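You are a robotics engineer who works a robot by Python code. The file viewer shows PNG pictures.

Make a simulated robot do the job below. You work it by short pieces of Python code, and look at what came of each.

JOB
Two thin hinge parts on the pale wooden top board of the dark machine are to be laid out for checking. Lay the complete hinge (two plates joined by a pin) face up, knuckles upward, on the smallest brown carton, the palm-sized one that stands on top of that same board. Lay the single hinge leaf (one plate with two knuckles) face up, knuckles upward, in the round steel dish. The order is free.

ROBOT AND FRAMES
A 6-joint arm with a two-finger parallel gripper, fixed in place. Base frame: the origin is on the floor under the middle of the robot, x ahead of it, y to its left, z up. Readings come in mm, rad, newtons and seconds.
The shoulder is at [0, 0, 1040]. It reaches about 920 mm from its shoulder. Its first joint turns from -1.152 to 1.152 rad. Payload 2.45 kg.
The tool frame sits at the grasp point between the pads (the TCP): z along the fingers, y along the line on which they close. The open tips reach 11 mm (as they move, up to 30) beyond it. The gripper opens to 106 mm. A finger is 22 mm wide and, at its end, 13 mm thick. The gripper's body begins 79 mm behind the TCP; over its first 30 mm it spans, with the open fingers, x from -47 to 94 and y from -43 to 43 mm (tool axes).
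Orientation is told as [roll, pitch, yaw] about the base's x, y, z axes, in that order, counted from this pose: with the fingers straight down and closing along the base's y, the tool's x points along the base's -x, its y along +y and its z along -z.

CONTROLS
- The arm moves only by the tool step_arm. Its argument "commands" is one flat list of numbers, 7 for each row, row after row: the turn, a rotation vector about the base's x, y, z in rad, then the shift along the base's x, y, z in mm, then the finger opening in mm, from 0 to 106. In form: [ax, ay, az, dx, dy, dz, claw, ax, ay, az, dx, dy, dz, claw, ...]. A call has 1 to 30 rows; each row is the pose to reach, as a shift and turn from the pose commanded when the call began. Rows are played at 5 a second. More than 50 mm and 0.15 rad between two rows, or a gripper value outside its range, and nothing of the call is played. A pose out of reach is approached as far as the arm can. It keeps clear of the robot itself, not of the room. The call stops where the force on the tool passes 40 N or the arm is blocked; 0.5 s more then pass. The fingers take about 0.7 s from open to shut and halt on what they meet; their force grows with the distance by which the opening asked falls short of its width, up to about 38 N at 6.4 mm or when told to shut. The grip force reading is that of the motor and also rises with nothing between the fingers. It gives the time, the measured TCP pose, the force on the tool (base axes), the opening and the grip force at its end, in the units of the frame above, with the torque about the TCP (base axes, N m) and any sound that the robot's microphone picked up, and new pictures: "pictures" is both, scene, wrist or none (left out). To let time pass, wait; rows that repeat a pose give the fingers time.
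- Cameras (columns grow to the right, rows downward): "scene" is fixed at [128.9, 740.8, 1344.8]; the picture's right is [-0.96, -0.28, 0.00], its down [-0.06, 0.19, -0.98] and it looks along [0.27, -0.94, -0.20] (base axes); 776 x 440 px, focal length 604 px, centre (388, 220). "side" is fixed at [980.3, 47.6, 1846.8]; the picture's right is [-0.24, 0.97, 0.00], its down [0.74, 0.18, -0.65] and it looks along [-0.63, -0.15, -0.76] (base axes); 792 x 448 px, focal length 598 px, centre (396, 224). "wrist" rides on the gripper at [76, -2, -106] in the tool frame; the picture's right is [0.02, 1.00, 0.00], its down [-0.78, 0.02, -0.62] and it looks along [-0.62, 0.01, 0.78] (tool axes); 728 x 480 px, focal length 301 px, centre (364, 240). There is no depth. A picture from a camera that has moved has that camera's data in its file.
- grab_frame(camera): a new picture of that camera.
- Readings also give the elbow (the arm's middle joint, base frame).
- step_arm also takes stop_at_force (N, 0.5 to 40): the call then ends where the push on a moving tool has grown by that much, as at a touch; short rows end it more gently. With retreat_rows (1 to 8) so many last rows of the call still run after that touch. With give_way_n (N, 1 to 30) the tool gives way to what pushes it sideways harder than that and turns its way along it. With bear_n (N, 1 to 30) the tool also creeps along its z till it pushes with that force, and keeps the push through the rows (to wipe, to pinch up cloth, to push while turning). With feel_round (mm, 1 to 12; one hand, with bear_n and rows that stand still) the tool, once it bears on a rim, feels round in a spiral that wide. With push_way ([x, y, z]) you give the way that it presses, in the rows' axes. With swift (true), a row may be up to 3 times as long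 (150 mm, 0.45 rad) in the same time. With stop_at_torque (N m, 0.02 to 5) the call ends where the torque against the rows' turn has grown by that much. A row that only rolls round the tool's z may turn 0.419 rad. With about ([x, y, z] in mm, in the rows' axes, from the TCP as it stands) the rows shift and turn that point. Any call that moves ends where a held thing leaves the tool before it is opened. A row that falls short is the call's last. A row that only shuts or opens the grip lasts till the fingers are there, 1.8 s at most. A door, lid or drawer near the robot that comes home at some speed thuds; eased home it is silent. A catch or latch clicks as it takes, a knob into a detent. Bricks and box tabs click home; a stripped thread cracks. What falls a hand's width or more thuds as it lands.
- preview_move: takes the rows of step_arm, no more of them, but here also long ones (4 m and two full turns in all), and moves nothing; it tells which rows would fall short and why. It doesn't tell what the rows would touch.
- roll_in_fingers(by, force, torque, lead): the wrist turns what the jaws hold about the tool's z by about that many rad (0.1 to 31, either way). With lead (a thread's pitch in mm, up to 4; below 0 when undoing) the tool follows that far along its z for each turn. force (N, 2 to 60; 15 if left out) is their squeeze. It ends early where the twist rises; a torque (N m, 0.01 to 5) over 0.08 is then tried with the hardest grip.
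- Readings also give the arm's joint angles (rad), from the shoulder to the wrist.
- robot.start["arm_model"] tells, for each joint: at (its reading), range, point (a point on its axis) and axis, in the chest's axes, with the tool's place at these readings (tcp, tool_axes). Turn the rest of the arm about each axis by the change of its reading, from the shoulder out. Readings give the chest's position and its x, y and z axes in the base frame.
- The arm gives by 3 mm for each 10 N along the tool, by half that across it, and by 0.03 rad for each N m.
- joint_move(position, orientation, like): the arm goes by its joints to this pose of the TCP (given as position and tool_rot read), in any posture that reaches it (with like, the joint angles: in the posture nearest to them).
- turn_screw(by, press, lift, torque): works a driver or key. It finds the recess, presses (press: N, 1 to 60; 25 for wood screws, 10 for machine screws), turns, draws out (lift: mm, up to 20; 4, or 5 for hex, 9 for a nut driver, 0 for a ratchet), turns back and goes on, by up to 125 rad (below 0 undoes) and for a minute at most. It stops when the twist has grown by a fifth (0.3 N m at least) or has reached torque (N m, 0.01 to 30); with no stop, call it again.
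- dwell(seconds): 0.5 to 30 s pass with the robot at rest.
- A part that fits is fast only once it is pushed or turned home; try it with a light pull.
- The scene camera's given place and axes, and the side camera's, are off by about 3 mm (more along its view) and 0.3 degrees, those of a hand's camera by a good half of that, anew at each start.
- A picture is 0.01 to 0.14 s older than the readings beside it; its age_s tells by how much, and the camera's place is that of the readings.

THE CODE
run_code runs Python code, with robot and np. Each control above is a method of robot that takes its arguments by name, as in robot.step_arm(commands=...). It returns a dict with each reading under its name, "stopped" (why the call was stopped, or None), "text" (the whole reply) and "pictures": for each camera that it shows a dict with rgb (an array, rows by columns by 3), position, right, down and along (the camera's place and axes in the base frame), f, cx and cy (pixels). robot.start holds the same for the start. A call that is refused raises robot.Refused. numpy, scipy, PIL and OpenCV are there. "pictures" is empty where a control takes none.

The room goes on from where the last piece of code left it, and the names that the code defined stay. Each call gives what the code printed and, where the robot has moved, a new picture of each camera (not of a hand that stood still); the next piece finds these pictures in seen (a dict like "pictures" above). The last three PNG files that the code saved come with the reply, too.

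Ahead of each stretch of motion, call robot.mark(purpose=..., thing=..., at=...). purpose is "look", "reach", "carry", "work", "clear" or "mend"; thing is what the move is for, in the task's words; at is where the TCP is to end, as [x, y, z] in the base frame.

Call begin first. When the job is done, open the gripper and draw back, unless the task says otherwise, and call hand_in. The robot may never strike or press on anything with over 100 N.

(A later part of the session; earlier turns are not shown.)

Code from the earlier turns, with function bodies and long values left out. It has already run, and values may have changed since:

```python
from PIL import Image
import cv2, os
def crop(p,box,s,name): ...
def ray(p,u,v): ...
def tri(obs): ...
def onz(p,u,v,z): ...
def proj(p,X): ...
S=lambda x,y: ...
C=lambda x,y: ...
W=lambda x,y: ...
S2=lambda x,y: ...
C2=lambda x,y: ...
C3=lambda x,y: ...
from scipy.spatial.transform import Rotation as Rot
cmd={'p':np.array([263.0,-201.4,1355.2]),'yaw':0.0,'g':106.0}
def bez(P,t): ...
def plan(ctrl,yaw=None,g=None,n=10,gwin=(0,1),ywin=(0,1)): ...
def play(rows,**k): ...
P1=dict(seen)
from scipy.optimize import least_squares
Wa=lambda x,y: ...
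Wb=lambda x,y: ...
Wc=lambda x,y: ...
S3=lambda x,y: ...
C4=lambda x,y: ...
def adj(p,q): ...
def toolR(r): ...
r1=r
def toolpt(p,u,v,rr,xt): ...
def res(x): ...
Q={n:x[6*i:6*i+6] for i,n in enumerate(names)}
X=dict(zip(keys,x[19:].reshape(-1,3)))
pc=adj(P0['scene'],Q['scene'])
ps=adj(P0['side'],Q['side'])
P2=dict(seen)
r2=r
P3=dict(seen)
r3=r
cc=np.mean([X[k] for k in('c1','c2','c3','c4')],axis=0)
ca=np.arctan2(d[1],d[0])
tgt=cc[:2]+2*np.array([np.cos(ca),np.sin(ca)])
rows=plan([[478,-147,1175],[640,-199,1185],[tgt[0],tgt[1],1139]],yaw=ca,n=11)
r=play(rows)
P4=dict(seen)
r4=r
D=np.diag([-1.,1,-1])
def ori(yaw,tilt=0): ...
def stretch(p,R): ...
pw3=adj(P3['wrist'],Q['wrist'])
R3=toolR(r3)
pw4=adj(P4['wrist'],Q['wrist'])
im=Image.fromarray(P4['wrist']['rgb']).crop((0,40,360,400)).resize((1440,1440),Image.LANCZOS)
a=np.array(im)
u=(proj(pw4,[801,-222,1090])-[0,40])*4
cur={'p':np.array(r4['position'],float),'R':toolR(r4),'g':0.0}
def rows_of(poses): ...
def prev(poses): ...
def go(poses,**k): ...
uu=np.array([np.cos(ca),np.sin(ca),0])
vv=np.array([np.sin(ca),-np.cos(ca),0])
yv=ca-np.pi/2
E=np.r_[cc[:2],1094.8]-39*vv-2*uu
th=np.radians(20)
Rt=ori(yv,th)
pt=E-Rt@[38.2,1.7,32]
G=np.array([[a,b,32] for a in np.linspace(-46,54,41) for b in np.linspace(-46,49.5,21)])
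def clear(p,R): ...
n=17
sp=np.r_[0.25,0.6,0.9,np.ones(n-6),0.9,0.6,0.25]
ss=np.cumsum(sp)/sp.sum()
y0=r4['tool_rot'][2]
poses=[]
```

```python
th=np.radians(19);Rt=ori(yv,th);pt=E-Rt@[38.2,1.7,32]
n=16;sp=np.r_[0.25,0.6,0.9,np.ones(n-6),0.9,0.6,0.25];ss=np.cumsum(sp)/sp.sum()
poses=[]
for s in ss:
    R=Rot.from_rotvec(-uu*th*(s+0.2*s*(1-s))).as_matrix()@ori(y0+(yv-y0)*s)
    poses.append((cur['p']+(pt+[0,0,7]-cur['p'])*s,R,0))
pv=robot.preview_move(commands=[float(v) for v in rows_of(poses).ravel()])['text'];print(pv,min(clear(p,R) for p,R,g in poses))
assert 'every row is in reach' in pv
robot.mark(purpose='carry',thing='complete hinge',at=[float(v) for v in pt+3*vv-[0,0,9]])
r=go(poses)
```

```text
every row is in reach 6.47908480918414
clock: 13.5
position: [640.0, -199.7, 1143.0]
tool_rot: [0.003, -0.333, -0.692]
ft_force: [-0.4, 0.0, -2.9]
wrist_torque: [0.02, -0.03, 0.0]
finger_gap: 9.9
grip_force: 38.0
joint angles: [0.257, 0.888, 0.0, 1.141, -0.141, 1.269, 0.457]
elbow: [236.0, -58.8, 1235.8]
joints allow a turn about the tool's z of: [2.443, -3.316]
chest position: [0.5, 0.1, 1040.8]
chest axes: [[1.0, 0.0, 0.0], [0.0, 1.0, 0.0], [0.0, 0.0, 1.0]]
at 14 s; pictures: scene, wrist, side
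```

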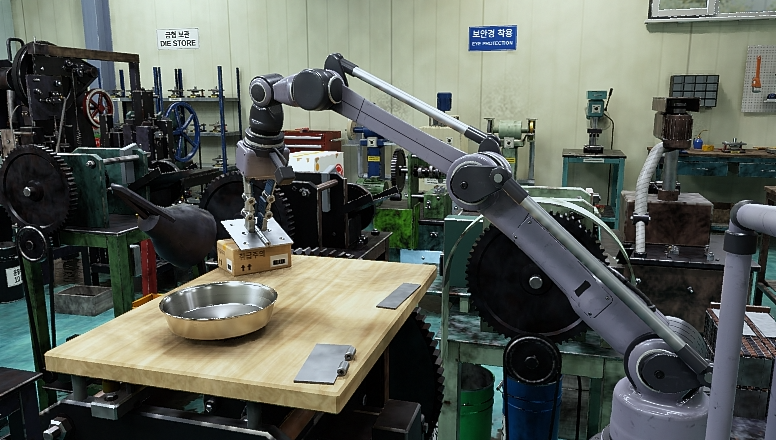

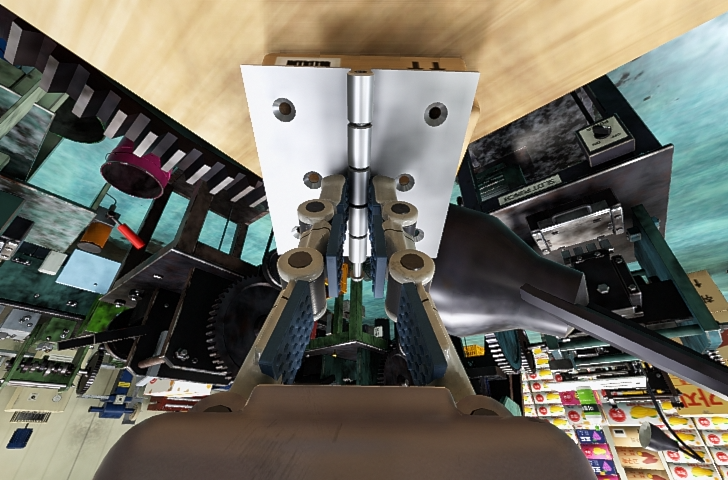

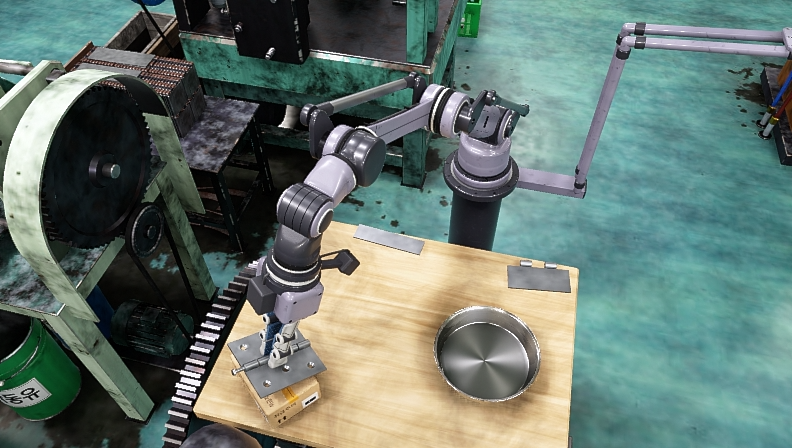

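```python
p0=cur['p'].copy()
poses=[(p0+min(1,d/4)*(2.5*vv+1.5*uu)-[0,0,d],Rt,0) for d in (2,4,5,6,7,8,9,10,11)]
r=go(poses,stop_at_force=2.5)
```

```text
clock: 14.8
position: [644.2, -199.8, 1138.6]
tool_rot: [0.002, -0.329, -0.691]
ft_force: [-0.2, -0.7, -2.7]
wrist_torque: [0.0, 0.05, -0.01]
finger_gap: 9.9
grip_force: 37.7
joint angles: [0.255, 0.92, 0.0, 1.124, -0.141, 1.272, 0.457]
elbow: [241.0, -63.8, 1228.8]
joints allow a turn about the tool's z of: [2.443, -3.316]
chest position: [0.5, 0.1, 1040.8]
chest axes: [[1.0, 0.0, -0.0001], [0.0, 1.0, 0.0], [0.0001, 0.0, 1.0]]
stopped in row 4: the force on the tool changed by as much as was asked; the commanded pose now lies on the row's line, as far along as the tool got
at 15 s; pictures: scene, wrist, side
```

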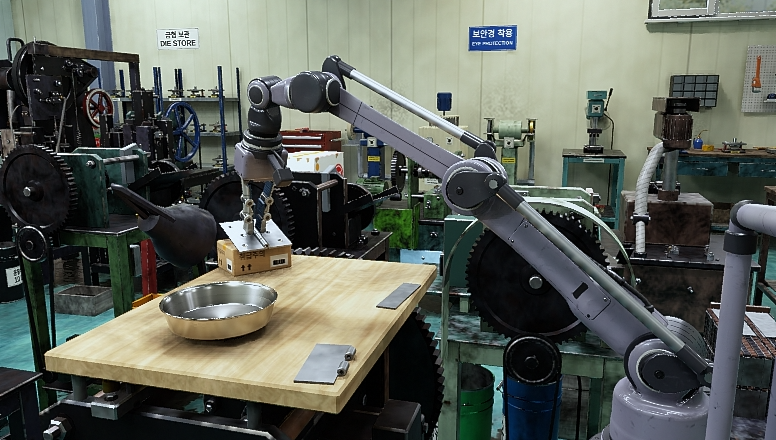

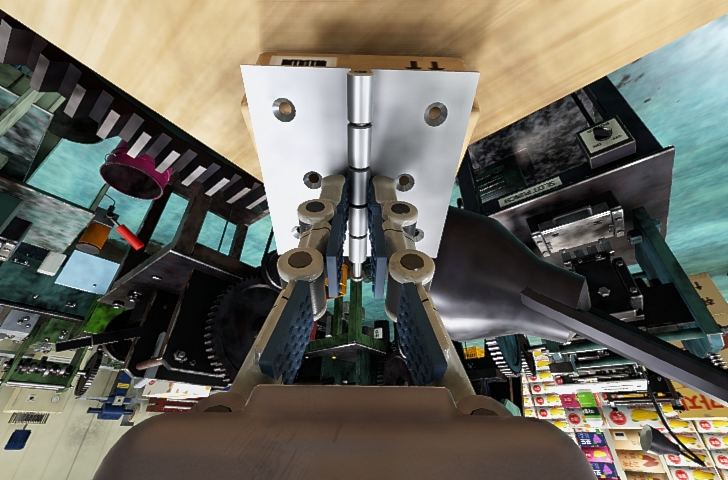

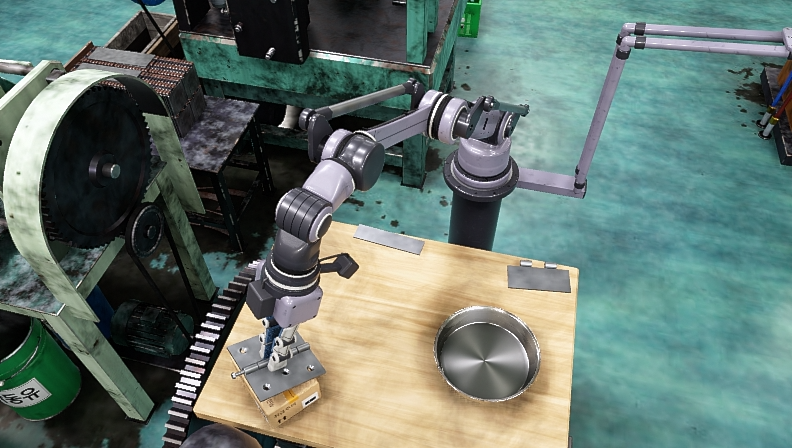

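```python
p0=cur['p'].copy();R0=cur['R']
poses=[(p0+vv*3.6*(d/10.5)**0.85-[0,0,d],R0,8.0) for d in (0.7,1.5,2.5,4,5.5,7,8.5,9.5,10.5)]
r=go(poses,stop_at_force=12)
```

```text
clock: 16.9
position: [646.7, -201.8, 1130.4]
tool_rot: [0.003, -0.323, -0.691]
ft_force: [-2.2, 0.7, 1.4]
wrist_torque: [0.11, 0.16, 0.0]
finger_gap: 9.9
grip_force: 9.7
joint angles: [0.258, 0.915, 0.0, 1.162, -0.138, 1.278, 0.452]
elbow: [239.0, -64.5, 1232.6]
joints allow a turn about the tool's z of: [2.443, -3.316]
chest position: [0.4, 0.1, 1040.8]
chest axes: [[1.0, 0.0, 0.0001], [0.0, 1.0, 0.0], [-0.0001, 0.0, 1.0]]
at 17 s; pictures: scene, wrist, side
```

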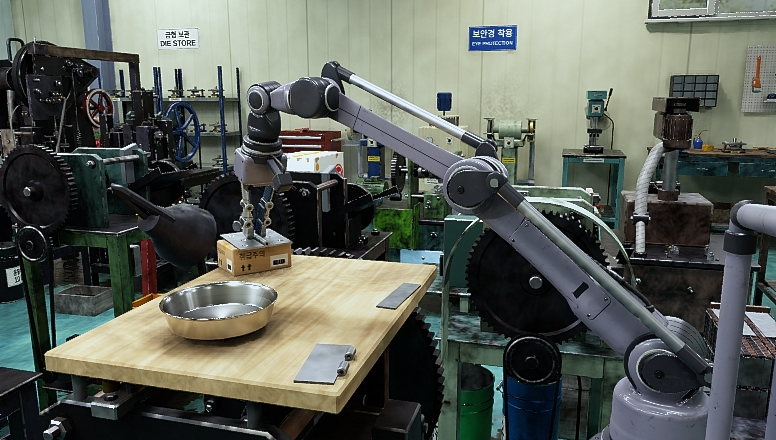

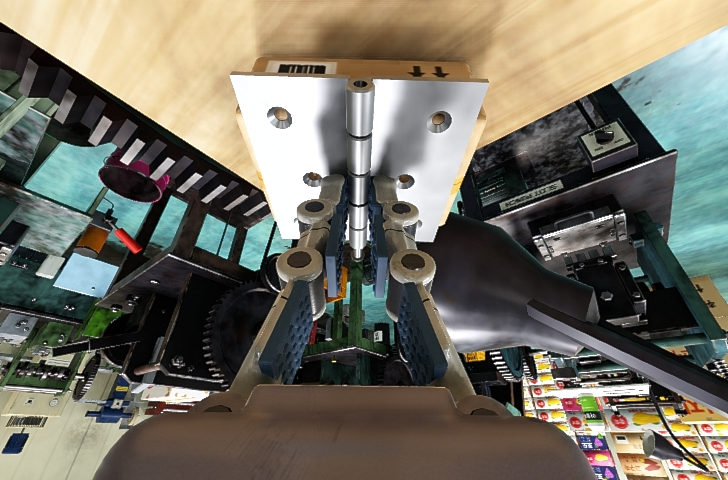

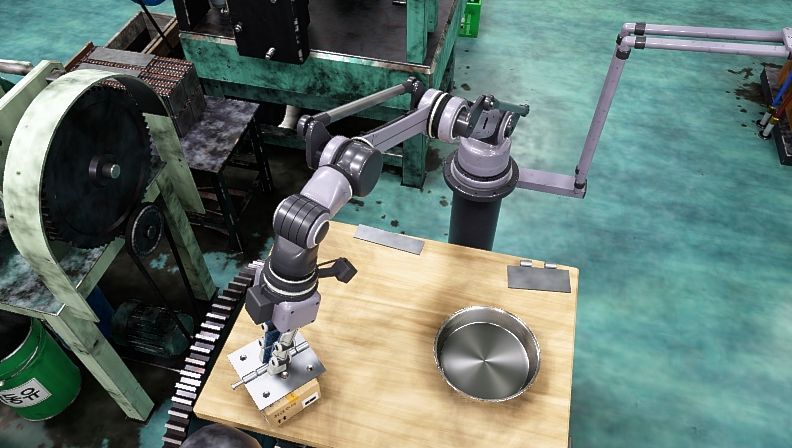

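```python
P5=dict(seen);r5=r
crop(P5['scene'],(205,205,305,285),12,'a.png')
crop(P5['side'],(215,320,345,440),9,'b.png')
pw5=adj(P5['wrist'],Q['wrist'])
M=np.array([[-50,-47.3,0],[-50,47.3,0],[-33.3,-33,0],[-33.3,33,0],[0,-23.1,0],[0,23.1,0],[50,-47.3,0],[50,47.3,0]])
U=np.array([[230,75],[489,82],[279,117.5],[439.5,122],[311.5,180],[404.5,182],[282,238],[433,241.5]])
f=lambda q:np.ravel([proj(pw5,Rot.from_euler('xyz',q[3:]).apply(m)+q[:3])-u for m,u in zip(M,U)])
s=least_squares(f,[650,-205,1098,0,0,yv]);print(s.x[:3],np.degrees(s.x[3:]),np.abs(s.fun).max())
```

```text
[ 648.4 -201.8 1099.2] [  0.   -3.  -39.6] 0.8667862909636597
at 17 s; pictures: a.png, b.png
```

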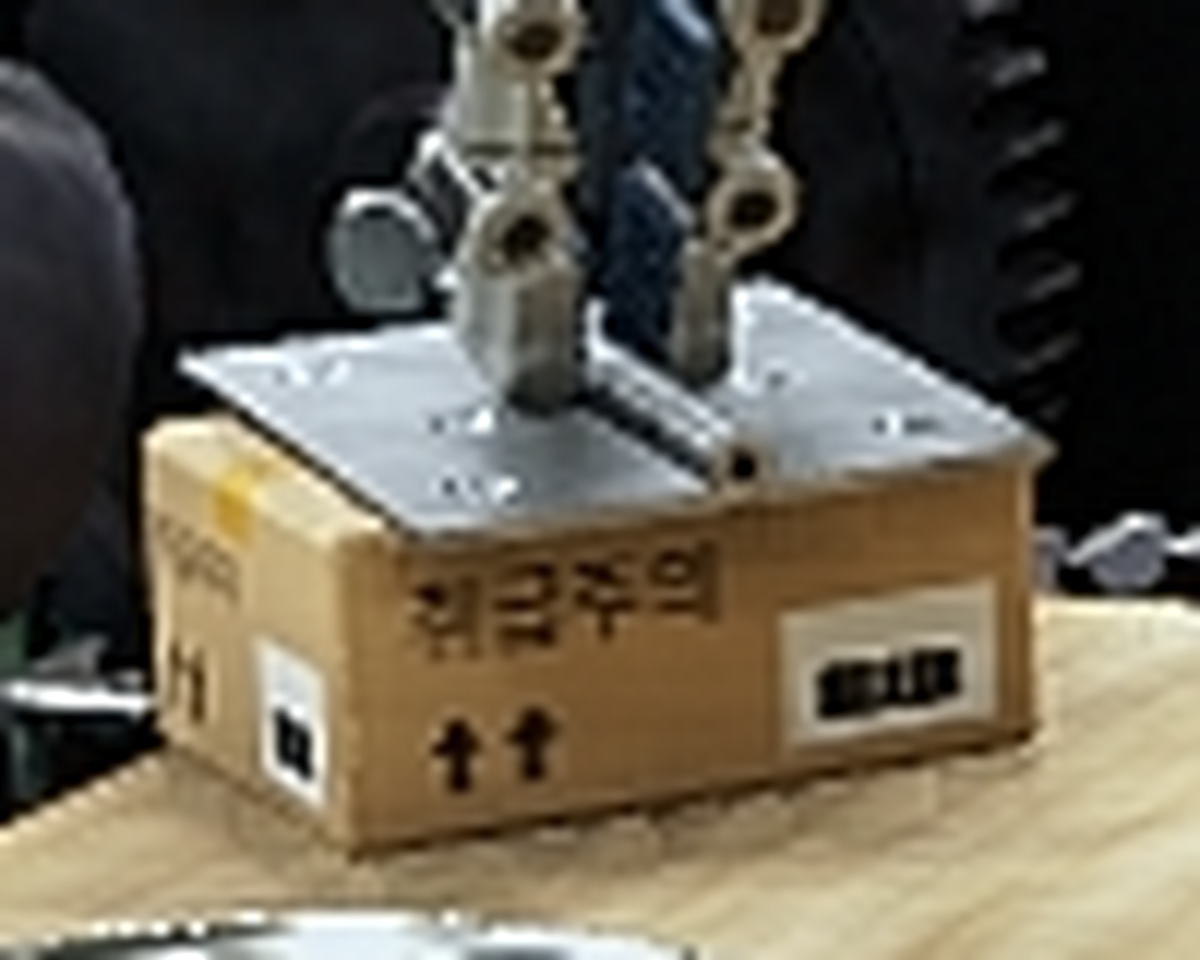

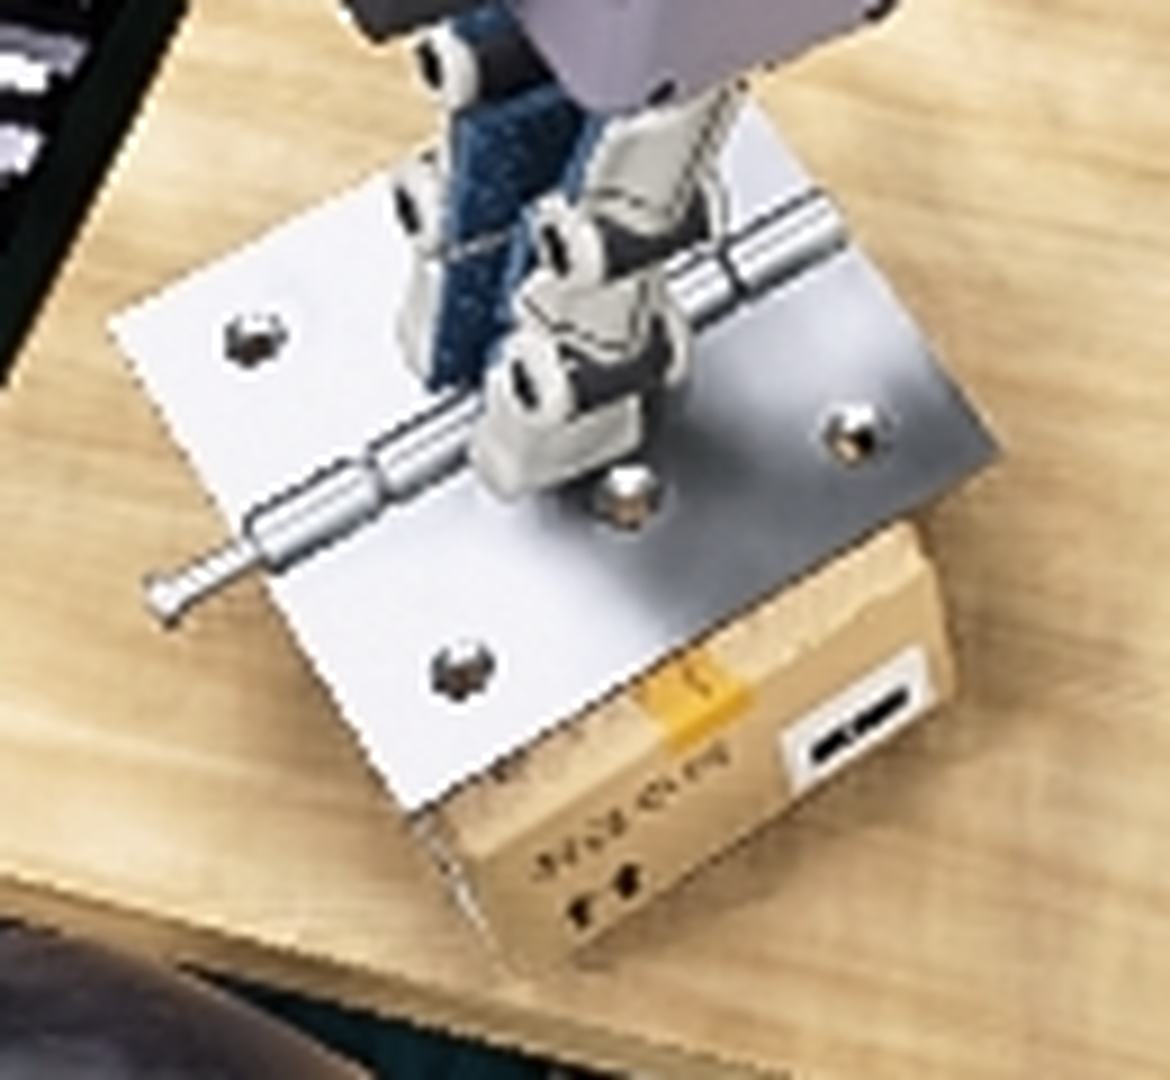

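```python
la=(X['l4']-X['l1']+X['l3']-X['l2']);la[2]=0;la/=np.linalg.norm(la);ln=np.array([la[1],-la[0],0])
lyaw=np.arctan2(-la[1],-la[0]);k1=X['l1']+30*la-4.5*ln;print(np.degrees(lyaw),k1)
def curve(P,n,prof=None):
    T=np.linspace(0,1,400);Xs=np.array([bez(P,t) for t in T]);L=np.r_[0,np.cumsum(np.linalg.norm(np.diff(Xs,axis=0),axis=1))]
    ss=0.5-0.5*np.cos(np.pi*np.arange(1,n+1)/n) if prof is None else np.cumsum(prof)/np.sum(prof)
    return [(s,bez(P,np.interp(s*L[-1],L,T))) for s in ss]
sm=lambda s,a,b:float(np.clip((s-a)/(b-a),0,1))
p0=cur['p'].copy();R0=cur['R']
pc1=p0-24*vv+[0,0,36]
rel=[(p0,R0,24)]
back=[(p,R0,24) for s,p in curve([p0,p0-6*vv+[0,0,18],pc1],4)]
reach=[(p,ori(yv+(lyaw-yv)*sm(s,0,0.97),th*(1-sm(s,0.05,0.9))),24) for s,p in curve([pc1,pc1+[-60,55,30],[k1[0]+10,k1[1]-10,1195],[k1[0],k1[1],1108]],16)]
prev(rel+back+reach)
```

```text
-81.51031048388167 [ 359.7  113.4 1048.2]
max step 41.86295299653382 0.08271206796139807 stretch [592.4 593.7 594.9 594.2 593.5 591.4 585.7 578.7 570.  559.  546.2 531.9
 516.4 500.  482.9 465.4 447.7 430.5 415.9 406.3 403.1]
every row is in reach
at 17 s; pictures: scene, wrist, side
```

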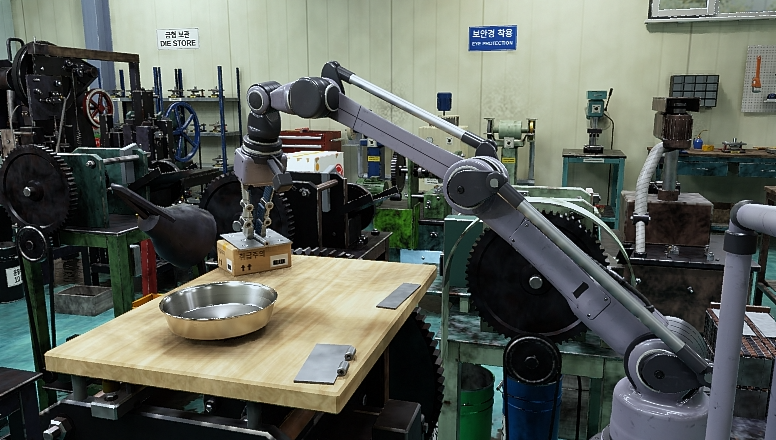

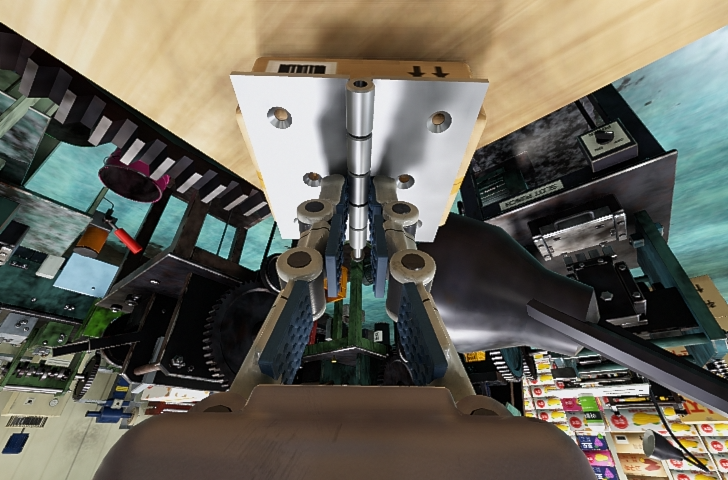

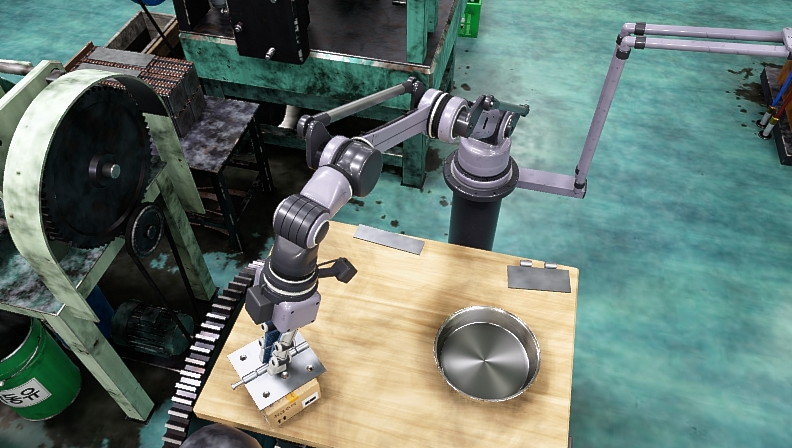

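```python
robot.mark(purpose='clear',thing='complete hinge',at=[float(v) for v in pc1])
r=go(rel+back)
```

```text
clock: 18.9
position: [629.4, -186.8, 1166.6]
tool_rot: [0.003, -0.323, -0.691]
ft_force: [-0.2, 0.1, -0.4]
wrist_torque: [-0.02, 0.02, 0.01]
finger_gap: 24.1
grip_force: 0.0
joint angles: [0.241, 0.866, 0.0, 1.072, -0.143, 1.281, 0.469]
elbow: [231.0, -58.3, 1239.0]
joints allow a turn about the tool's z of: [2.443, -3.491]
chest position: [0.5, 0.1, 1040.8]
chest axes: [[1.0, 0.0, 0.0], [0.0, 1.0, 0.0], [0.0, 0.0, 1.0]]
at 19 s; pictures: scene, wrist, side
```

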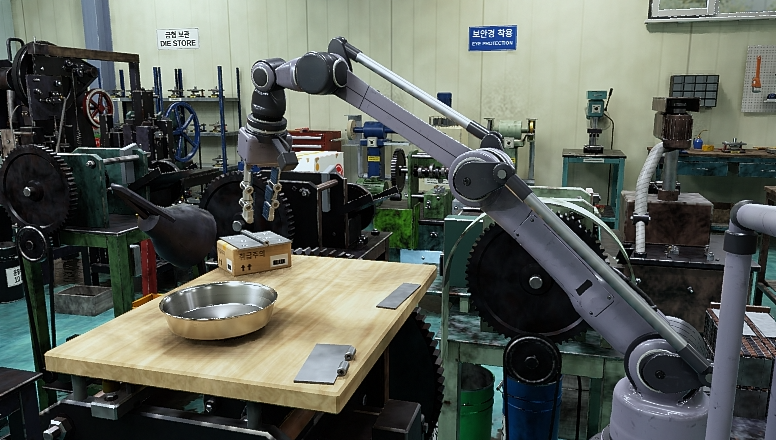

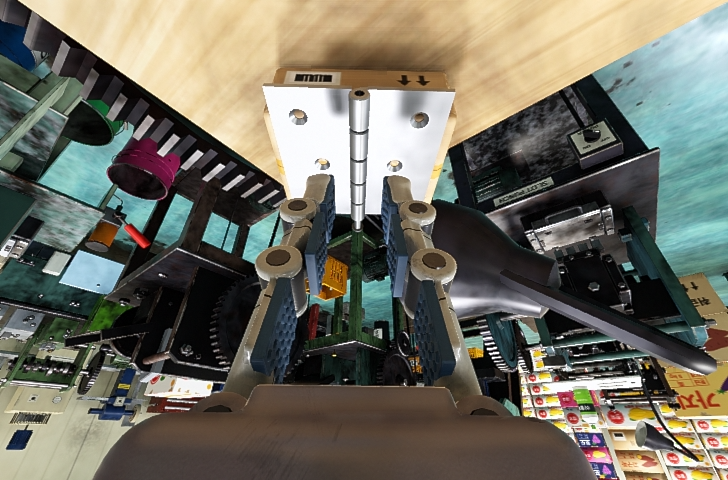

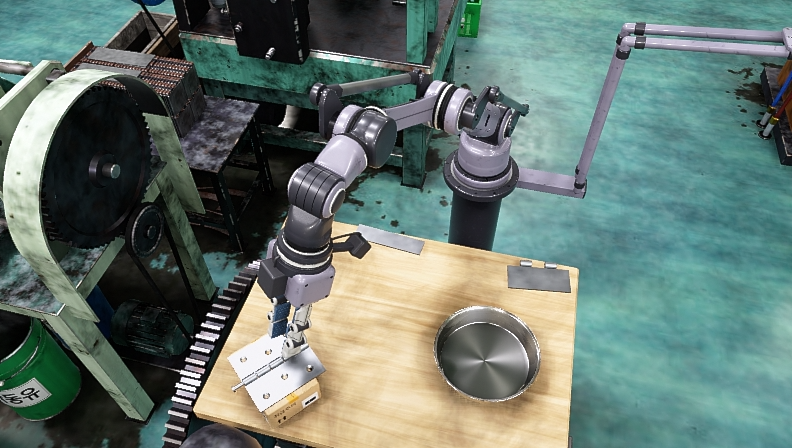

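```python
robot.mark(purpose='reach',thing='single hinge leaf',at=[float(k1[0]),float(k1[1]),1078])
reach=[(p,ori(yv+(lyaw-yv)*sm(s,0,0.97),th*(1-sm(s,0.05,0.9))),24) for s,p in curve([pc1,pc1+[-60,55,25],[k1[0]+10,k1[1]-10,1185],[k1[0],k1[1],1100]],16)]
r=go(reach)
```

```text
clock: 22.6
position: [361.1, 113.9, 1101.3]
tool_rot: [0.004, -0.003, -1.42]
ft_force: [0.3, 0.3, 0.3]
wrist_torque: [0.02, -0.01, -0.02]
finger_gap: 24.1
grip_force: 0.1
joint angles: [-0.305, -0.033, 0.0, 1.658, -0.003, 1.567, 1.728]
elbow: [-11.4, -3.6, 1352.9]
joints allow a turn about the tool's z of: [1.222, -4.712]
chest position: [0.5, 0.1, 1040.8]
chest axes: [[1.0, 0.0, 0.0], [0.0, 1.0, 0.0], [0.0, 0.0, 1.0]]
at 23 s; pictures: scene, wrist, side
```

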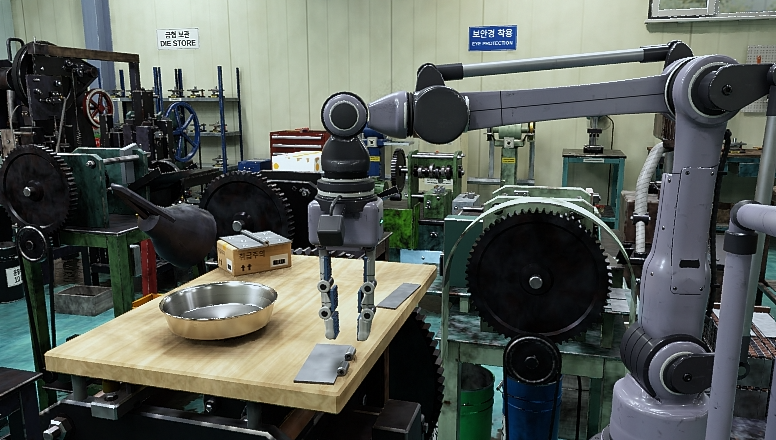

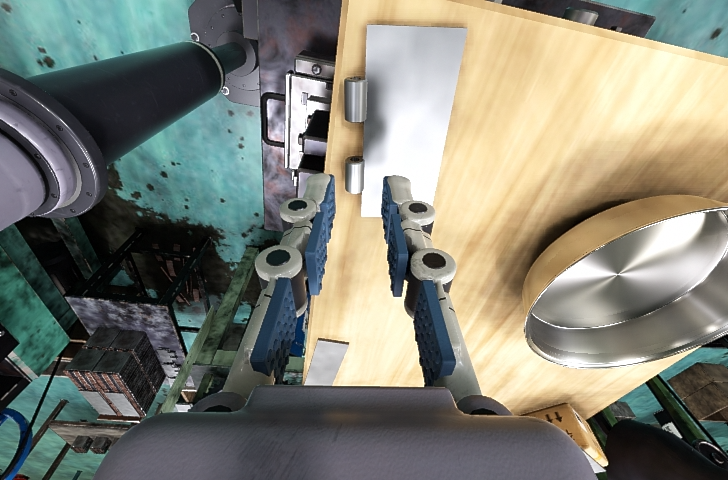

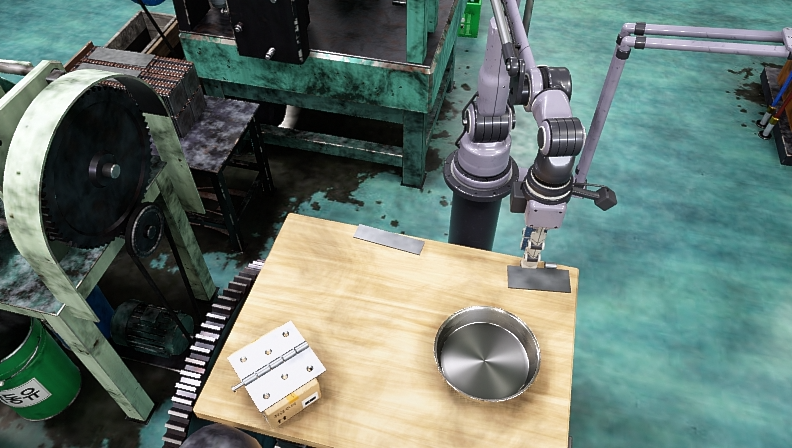

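```python
P6=dict(seen);r6=r;pw6=adj(P6['wrist'],Q['wrist']);R6=toolR(r6)
crop(P6['wrist'],(290,10,490,240),6,'a.png')
crop(P6['wrist'],(500,180,728,390),5,'b.png')
for nm,uv,z in (('l4',(367,25),1048.2),('l3',(467,28),1048.2),('l1',(361,216),1048.2),('k2a',(355,78.5),1052.6),('k2b',(355,121.5),1052.6),('k1a',(354.5,158),1052.6),('k1b',(354.5,193),1052.6),('dish',(618,274),1047.5)):
    w=onz(pw6,*uv,z);print(nm,w,R6.T@(w-np.array(r6['position'])))
for uv in ((361,70),(359.5,124),(357,236)):
    w=onz(pw3,*uv,1052.6);print('held barrel',R3.T@(w-np.array(r3['position'])))
```

```text
l4 [ 354.4  184.1 1048.2] [70.6  3.7 52.9]
l3 [ 397.2  190.7 1048.2] [70.6 47.  53.1]
l1 [ 368.5   86.5 1048.2] [-28.1   3.   53.2]
k2a [ 352.5  163.7 1052.6] [50.7 -1.2 48.5]
k2b [ 355.5  144.7 1052.6] [31.5 -1.1 48.6]
k1a [ 358.2  125.8 1052.6] [12.3 -1.2 48.7]
k1b [ 361.6  104.6 1052.6] [-9.1 -1.1 48.7]
dish [ 566.9   67.6 1047.5] [-76.5 196.3  54.8]
held barrel [54.1  2.  25. ]
held barrel [33.6  1.8 25.1]
held barrel [-27.3   1.6  25.3]
at 23 s; pictures: a.png, b.png
```

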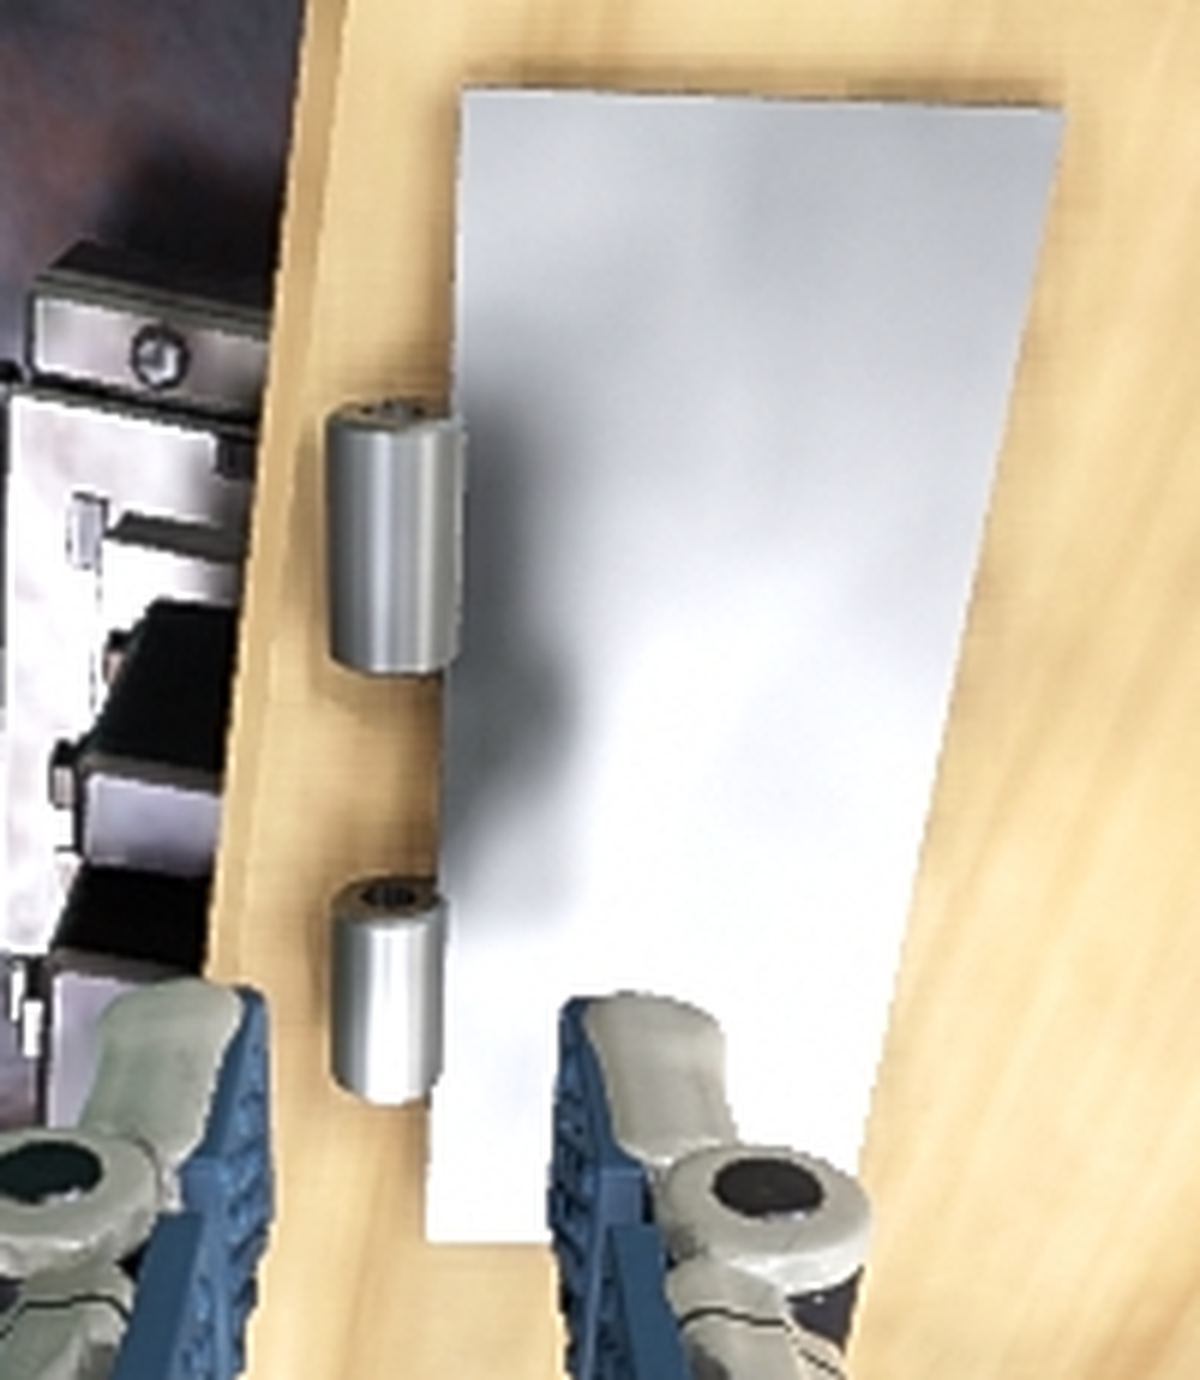

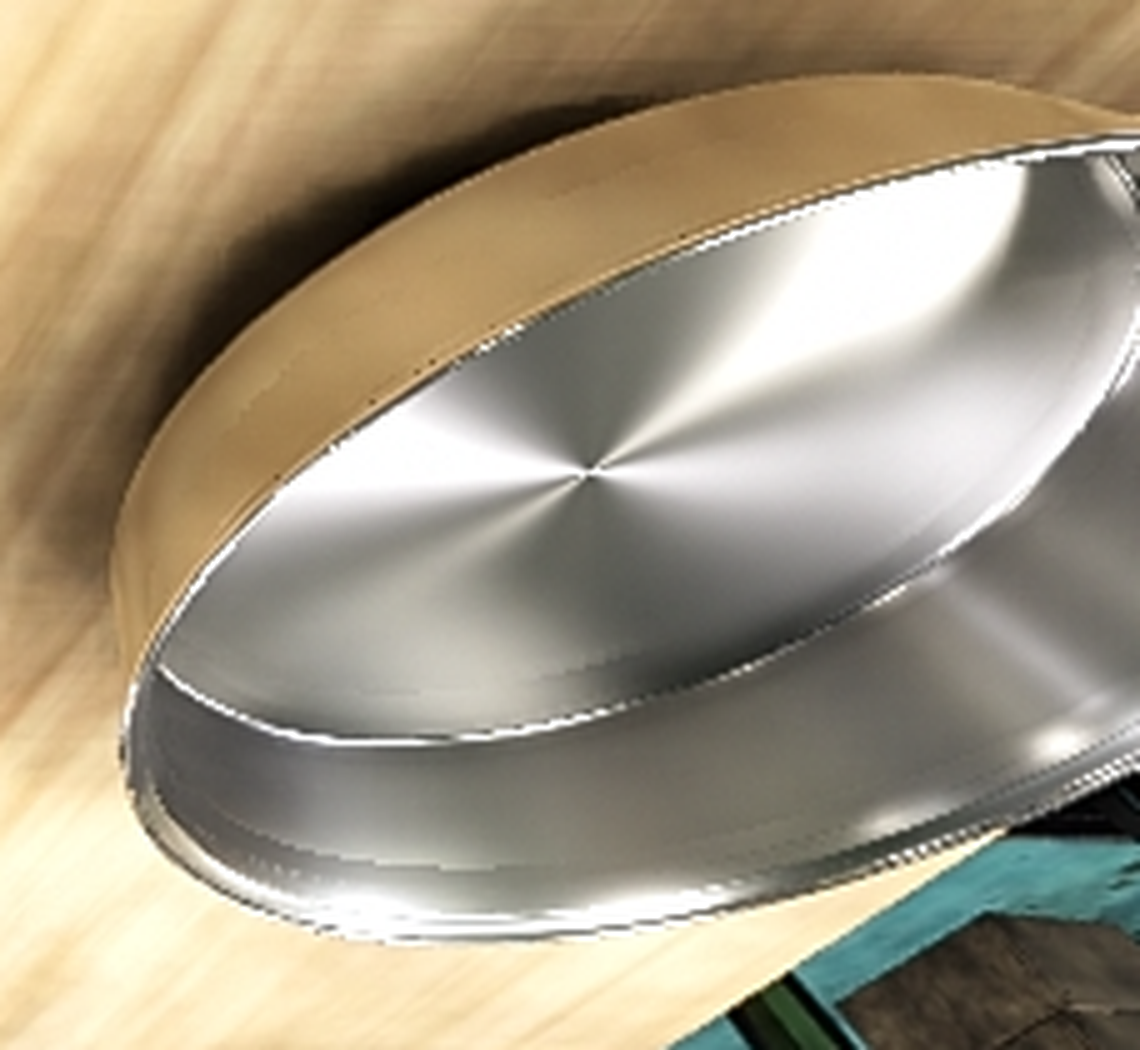

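```python
for PP,rr in ((P1,r1),(P2,r2),(P3,r3),(P4,r4),(P5,r5),(P6,r6)):
    R=toolR(rr);print(R.T@(PP['wrist']['position']-np.array(rr['position'])),R.T@PP['wrist']['along']*1000,R.T@PP['wrist']['right']*1000)
print('finger mid',(toolpt(pw6,296.5,205.25,r6,13)+toolpt(pw6,419.25,208,r6,13))/2)
dc,e=tri([(pw6,500+590/5,180+472/5),(ps,*S(822,753)[1:])]);print(dc,e)
def circ(L,z):
    q=np.array([onz(*a,z) for a in L])[:,:2]
    s=np.linalg.lstsq(np.c_[2*q,np.ones(len(q))],(q**2).sum(1),rcond=None)[0];rr=np.sqrt(s[2]+s[0]**2+s[1]**2)
    return s[:2],round(rr,1),np.round(np.std(np.linalg.norm(q-s[:2],axis=1)),2)
Wd=lambda x,y:(pw6,500+x/5,180+y/5)
fl=[(ps,*a[1:]) for a in [S(606,750),S(810,565),S(1044,780),S(700,597),S(960,620)]]+[Wd(162,668),Wd(380,741),Wd(600,713),Wd(880,598),Wd(1020,495),Wd(1125,375)]
for z in (1052,1054,1056,1058,1060):print('floor',z,circ(fl,z))
rim=[(ps,*a[1:]) for a in [S(567,700),S(800,480),S(1103,730),S(870,957)]]+[Wd(125,750),Wd(400,940),Wd(900,860),Wd(500,340),Wd(1020,158),Wd(750,228)]+[(pc,*a[1:]) for a in [C2(132,595),C2(965,525),C2(450,700),C2(650,428)]]
for z in (1082,1084,1086,1088,1090):print('rim',z,circ(rim,z))
```

```text
[  76.    -2.5 -106.7] [-621.8   12.9  783.1] [ 21.3 999.8   0.4]
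[  75.3   -2.6 -106.9] [-621.2   12.7  783.6] [ 22.1 999.7   1.3]
[  74.1   -0.4 -107.2] [-621.    13.2  783.7] [ 24.  999.7   2.1]
[  76.8   -1.7 -105.5] [-621.7   13.5  783.1] [ 21.1 999.7  -0.6]
[  78.1   -1.1 -106.2] [-620.6   11.5  784. ] [ 21.5 999.7   2.5]
[  77.6   -1.1 -105.9] [-620.3   13.   784.3] [ 20.1 999.9  -0.7]
finger mid [13.   1.4 -1.5]
[ 553.7   74.  1057.3] [0.9, 0.9]
floor 1052 (array([558.8,  74.3]), np.float64(68.0), np.float64(2.57))
floor 1054 (array([557.3,  74.5]), np.float64(66.2), np.float64(1.72))
floor 1056 (array([555.8,  74.6]), np.float64(64.4), np.float64(0.91))
floor 1058 (array([554.4,  74.8]), np.float64(62.6), np.float64(0.62))
floor 1060 (array([553. ,  74.9]), np.float64(60.9), np.float64(1.34))
rim 1082 (array([558. ,  66.7]), np.float64(76.3), np.float64(5.32))
rim 1084 (array([556.3,  69.5]), np.float64(75.5), np.float64(3.61))
rim 1086 (array([554.7,  72.2]), np.float64(74.9), np.float64(2.17))
rim 1088 (array([553.2,  75. ]), np.float64(74.4), np.float64(1.86))
rim 1090 (array([551.7,  77.7]), np.float64(74.1), np.float64(3.04))
at 23 s; pictures: none, as the robot has not moved
```

```python
p0=cur['p'].copy();R0=cur['R'];sh=-2.4*ln+1.5*la
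poses=[(p0+sh*min(1,d/14)-[0,0,d],R0,24) for d in (4,9,14,18,20.5,22,23,24,25,26,27)]
r=go(poses,stop_at_force=2.5)
```

```text
clock: 25.1
position: [357.2, 114.2, 1077.7]
tool_rot: [0.004, -0.001, -1.42]
ft_force: [-0.3, 0.8, 0.2]
wrist_torque: [-0.01, -0.03, 0.01]
finger_gap: 24.1
grip_force: 0.0
joint angles: [-0.311, -0.031, 0.0, 1.738, -0.003, 1.567, 1.731]
elbow: [-9.9, -6.1, 1350.5]
joints allow a turn about the tool's z of: [1.222, -4.712]
chest position: [0.5, 0.1, 1040.8]
chest axes: [[1.0, 0.0, 0.0], [0.0, 1.0, 0.0], [0.0, 0.0, 1.0]]
stopped in row 10: the force on the tool changed by as much as was asked; the commanded pose now lies on the row's line, as far along as the tool got
at 25 s; pictures: scene, wrist, side
```

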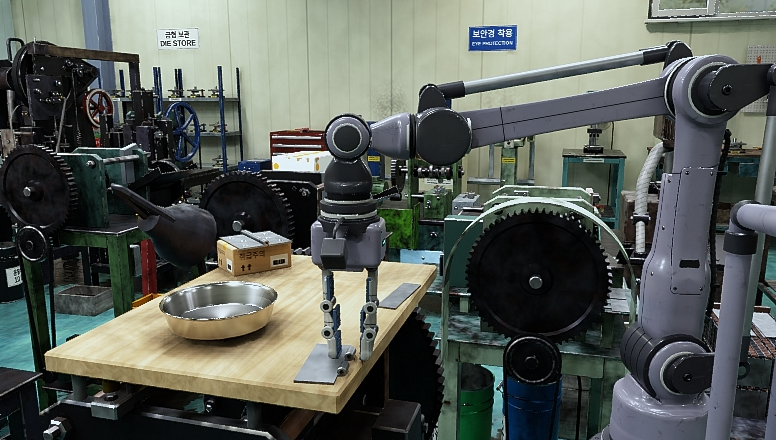

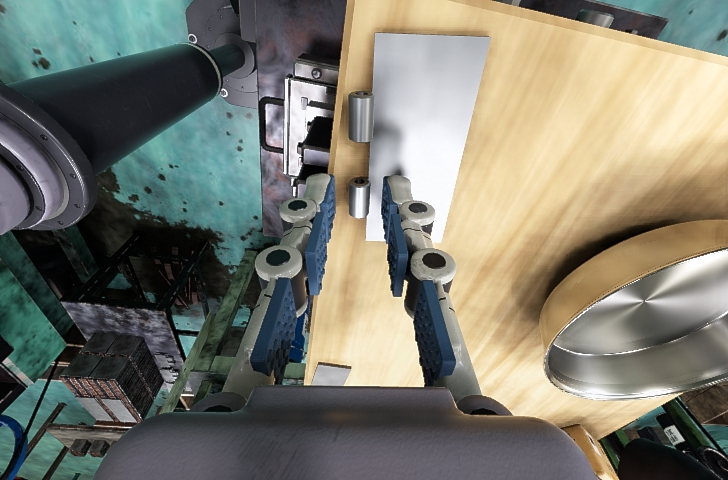

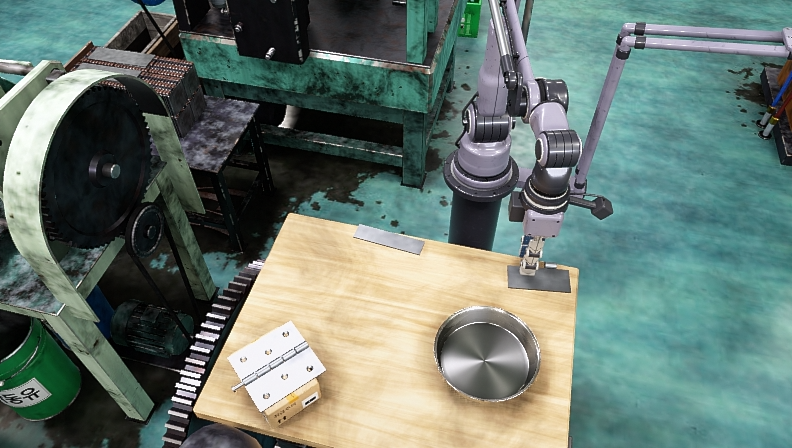

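```python
r=go([(cur['p'],cur['R'],0)])
```

```text
clock: 25.6
position: [357.3, 114.2, 1077.8]
tool_rot: [0.006, -0.001, -1.42]
ft_force: [1.0, 0.4, 0.8]
mean force: [0.01, 0.21, 0.23]
wrist_torque: [0.01, -0.01, -0.05]
finger_gap: 9.9
grip_force: 37.8
joint angles: [-0.311, -0.033, 0.0, 1.738, -0.003, 1.566, 1.731]
elbow: [-9.3, -2.2, 1352.8]
joints allow a turn about the tool's z of: [1.222, -4.712]
chest position: [0.5, 0.1, 1040.8]
chest axes: [[1.0, 0.0, 0.0], [0.0, 1.0, 0.0], [0.0, 0.0, 1.0]]
at 26 s; pictures: scene, wrist, side
```

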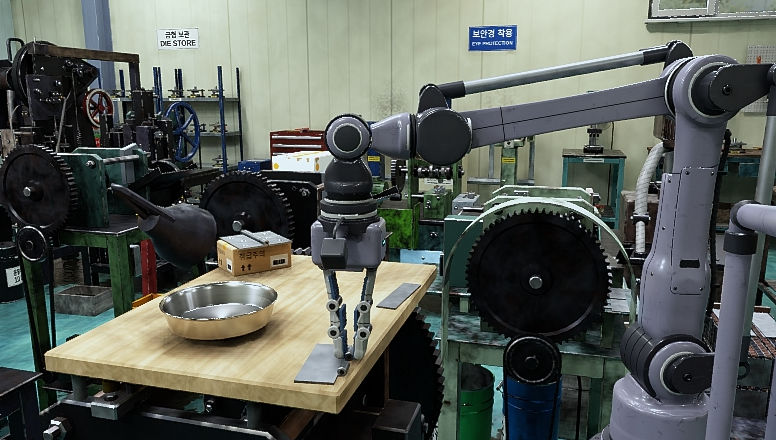

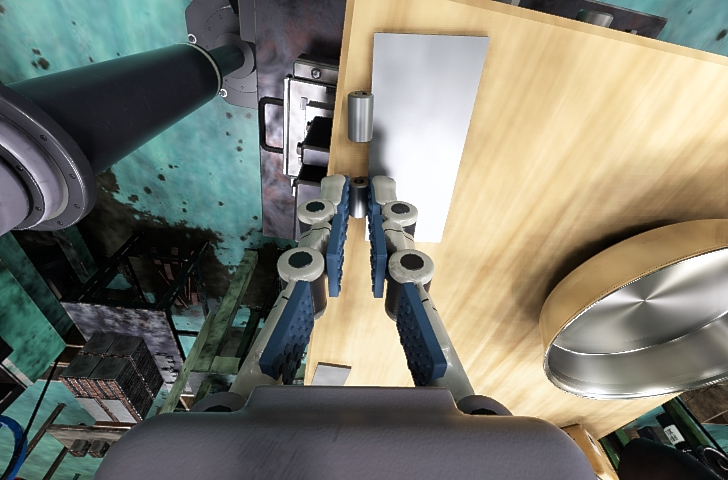

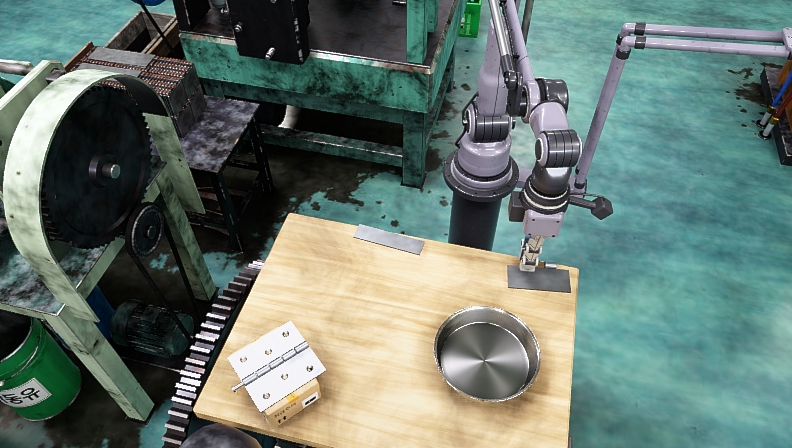

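```python
P7=dict(seen);r7=r;pw7=adj(P7['wrist'],Q['wrist']);R7=toolR(r7)
LU=[(373.5,33),(488,37),(442.5,242),(365.5,241)]
Lw=np.array([onz(pw7,*u,1048.2) for u in LU]);off=Lw.mean(0)-np.array(r7['position']);print(Lw,off)
dest=np.array([554,74.6,0])+1.5*ln-off;dest[2]=1089.3;print(dest)
p0=cur['p'].copy();R0=cur['R']
poses=[(p,R0,0) for s,p in curve([p0,p0+[0,0,95],[dest[0]-30,dest[1]+10,1175],[dest[0],dest[1],1133]],13)]
print(np.array([p for p,_,_ in poses]))
pv=robot.preview_move(commands=[float(v) for v in rows_of(poses+[(dest,R0,0)]).ravel()])['text'];print(pv)
assert 'every row is in reach' in pv
robot.mark(purpose='carry',thing='single hinge leaf',at=[float(v) for v in dest])
r=go(poses)
```

```text
[[ 354.2  182.6 1048.2]
 [ 396.8  189.  1048.2]
 [ 413.4   91.1 1048.2]
 [ 369.1   84.2 1048.2]] [ 26.1  22.5 -29.6]
[ 529.4   52.3 1089.3]
[[ 357.3  114.2 1081.1]
 [ 358.2  113.8 1091. ]
 [ 362.3  112.4 1106.4]
 [ 372.5  108.6 1124.3]
 [ 390.1  102.2 1140.5]
 [ 413.4   93.8 1151.9]
 [ 439.2   84.4 1157.8]
 [ 464.8   75.2 1158.9]
 [ 488.1   66.8 1155.8]
 [ 507.    60.1 1149.7]
 [ 520.3   55.4 1142.1]
 [ 527.4   53.  1135.6]
 [ 529.4   52.3 1133. ]]
every row is in reach
clock: 28.7
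position: [528.8, 52.4, 1133.2]
tool_rot: [0.0, -0.002, -1.429]
ft_force: [0.1, 0.6, -1.2]
wrist_torque: [-0.08, 0.02, -0.01]
finger_gap: 9.9
grip_force: 38.0
joint angles: [-0.099, 0.489, 0.0, 1.421, -0.002, 1.571, 1.527]
elbow: [145.5, 14.0, 1316.2]
joints allow a turn about the tool's z of: [1.396, -4.538]
chest position: [0.5, 0.1, 1040.8]
chest axes: [[1.0, 0.0, 0.0], [0.0, 1.0, 0.0], [0.0, 0.0, 1.0]]
at 29 s; pictures: scene, wrist, side
```

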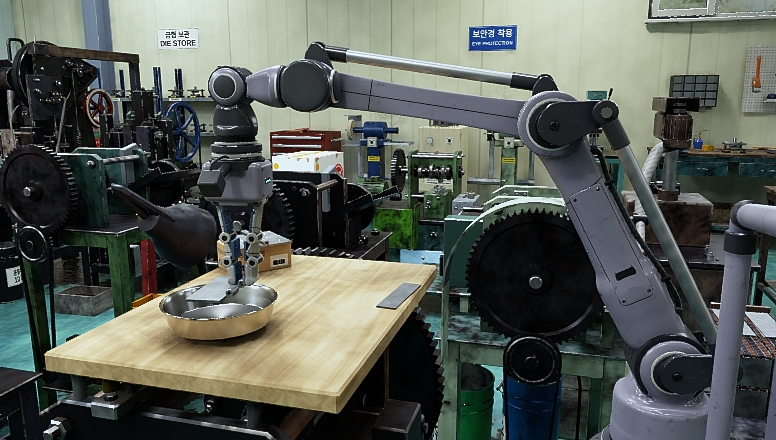

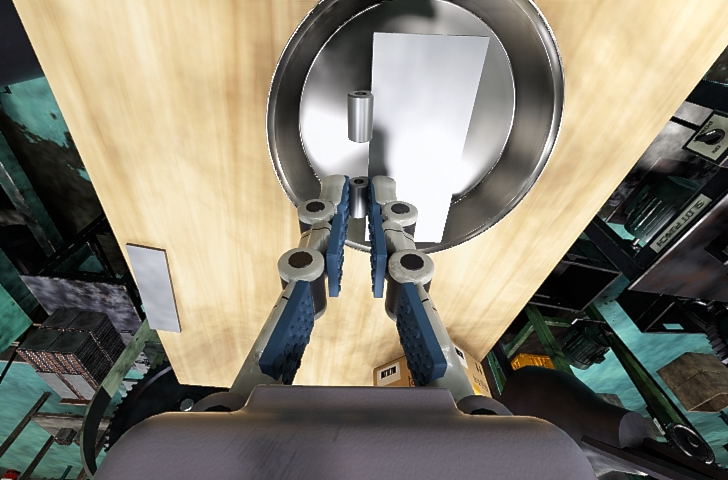

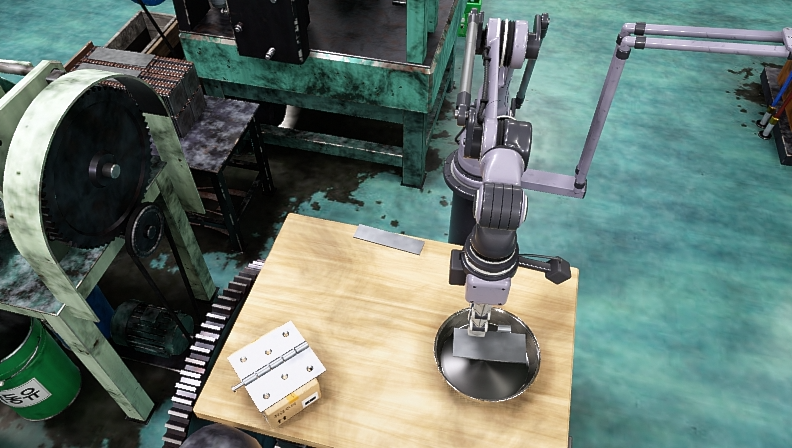

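```python
P8=dict(seen);r8=r;pw8=adj(P8['wrist'],Q['wrist'])
zl=1048.2+pw8['position'][2]-pw7['position'][2]
L8=np.array([onz(pw8,*u,zl) for u in LU]);print(L8,L8.mean(0),np.linalg.norm(L8[:,:2]-[554,74.6],axis=1))
a=np.array(Image.fromarray(P8['wrist']['rgb']).crop((240,0,590,300)).resize((1400,1200),Image.LANCZOS))
for rad,z,c in ((63,1057.4,(255,0,0)),(74.5,1087.5,(0,160,0))):
    for t in np.linspace(0,6.28,48):
        u=(proj(pw8,[554+rad*np.cos(t),74.6+rad*np.sin(t),z])-[240,0])*4;cv2.circle(a,tuple(int(v) for v in u),3,c,-1)
cv2.polylines(a,[np.array([(proj(pw8,[*w[:2],1058])-[240,0])*4 for w in L8]).astype(np.int32)],True,(0,0,255),2)
Image.fromarray(a).save('a.png')
```

```text
[[ 523.9  121.  1102.5]
 [ 566.5  126.9 1102.5]
 [ 582.    29.3 1102.5]
 [ 537.8   22.6 1102.5]] [ 552.6   75.  1102.5] [55.3 53.8 53.2 54.4]
at 29 s; pictures: a.png
```

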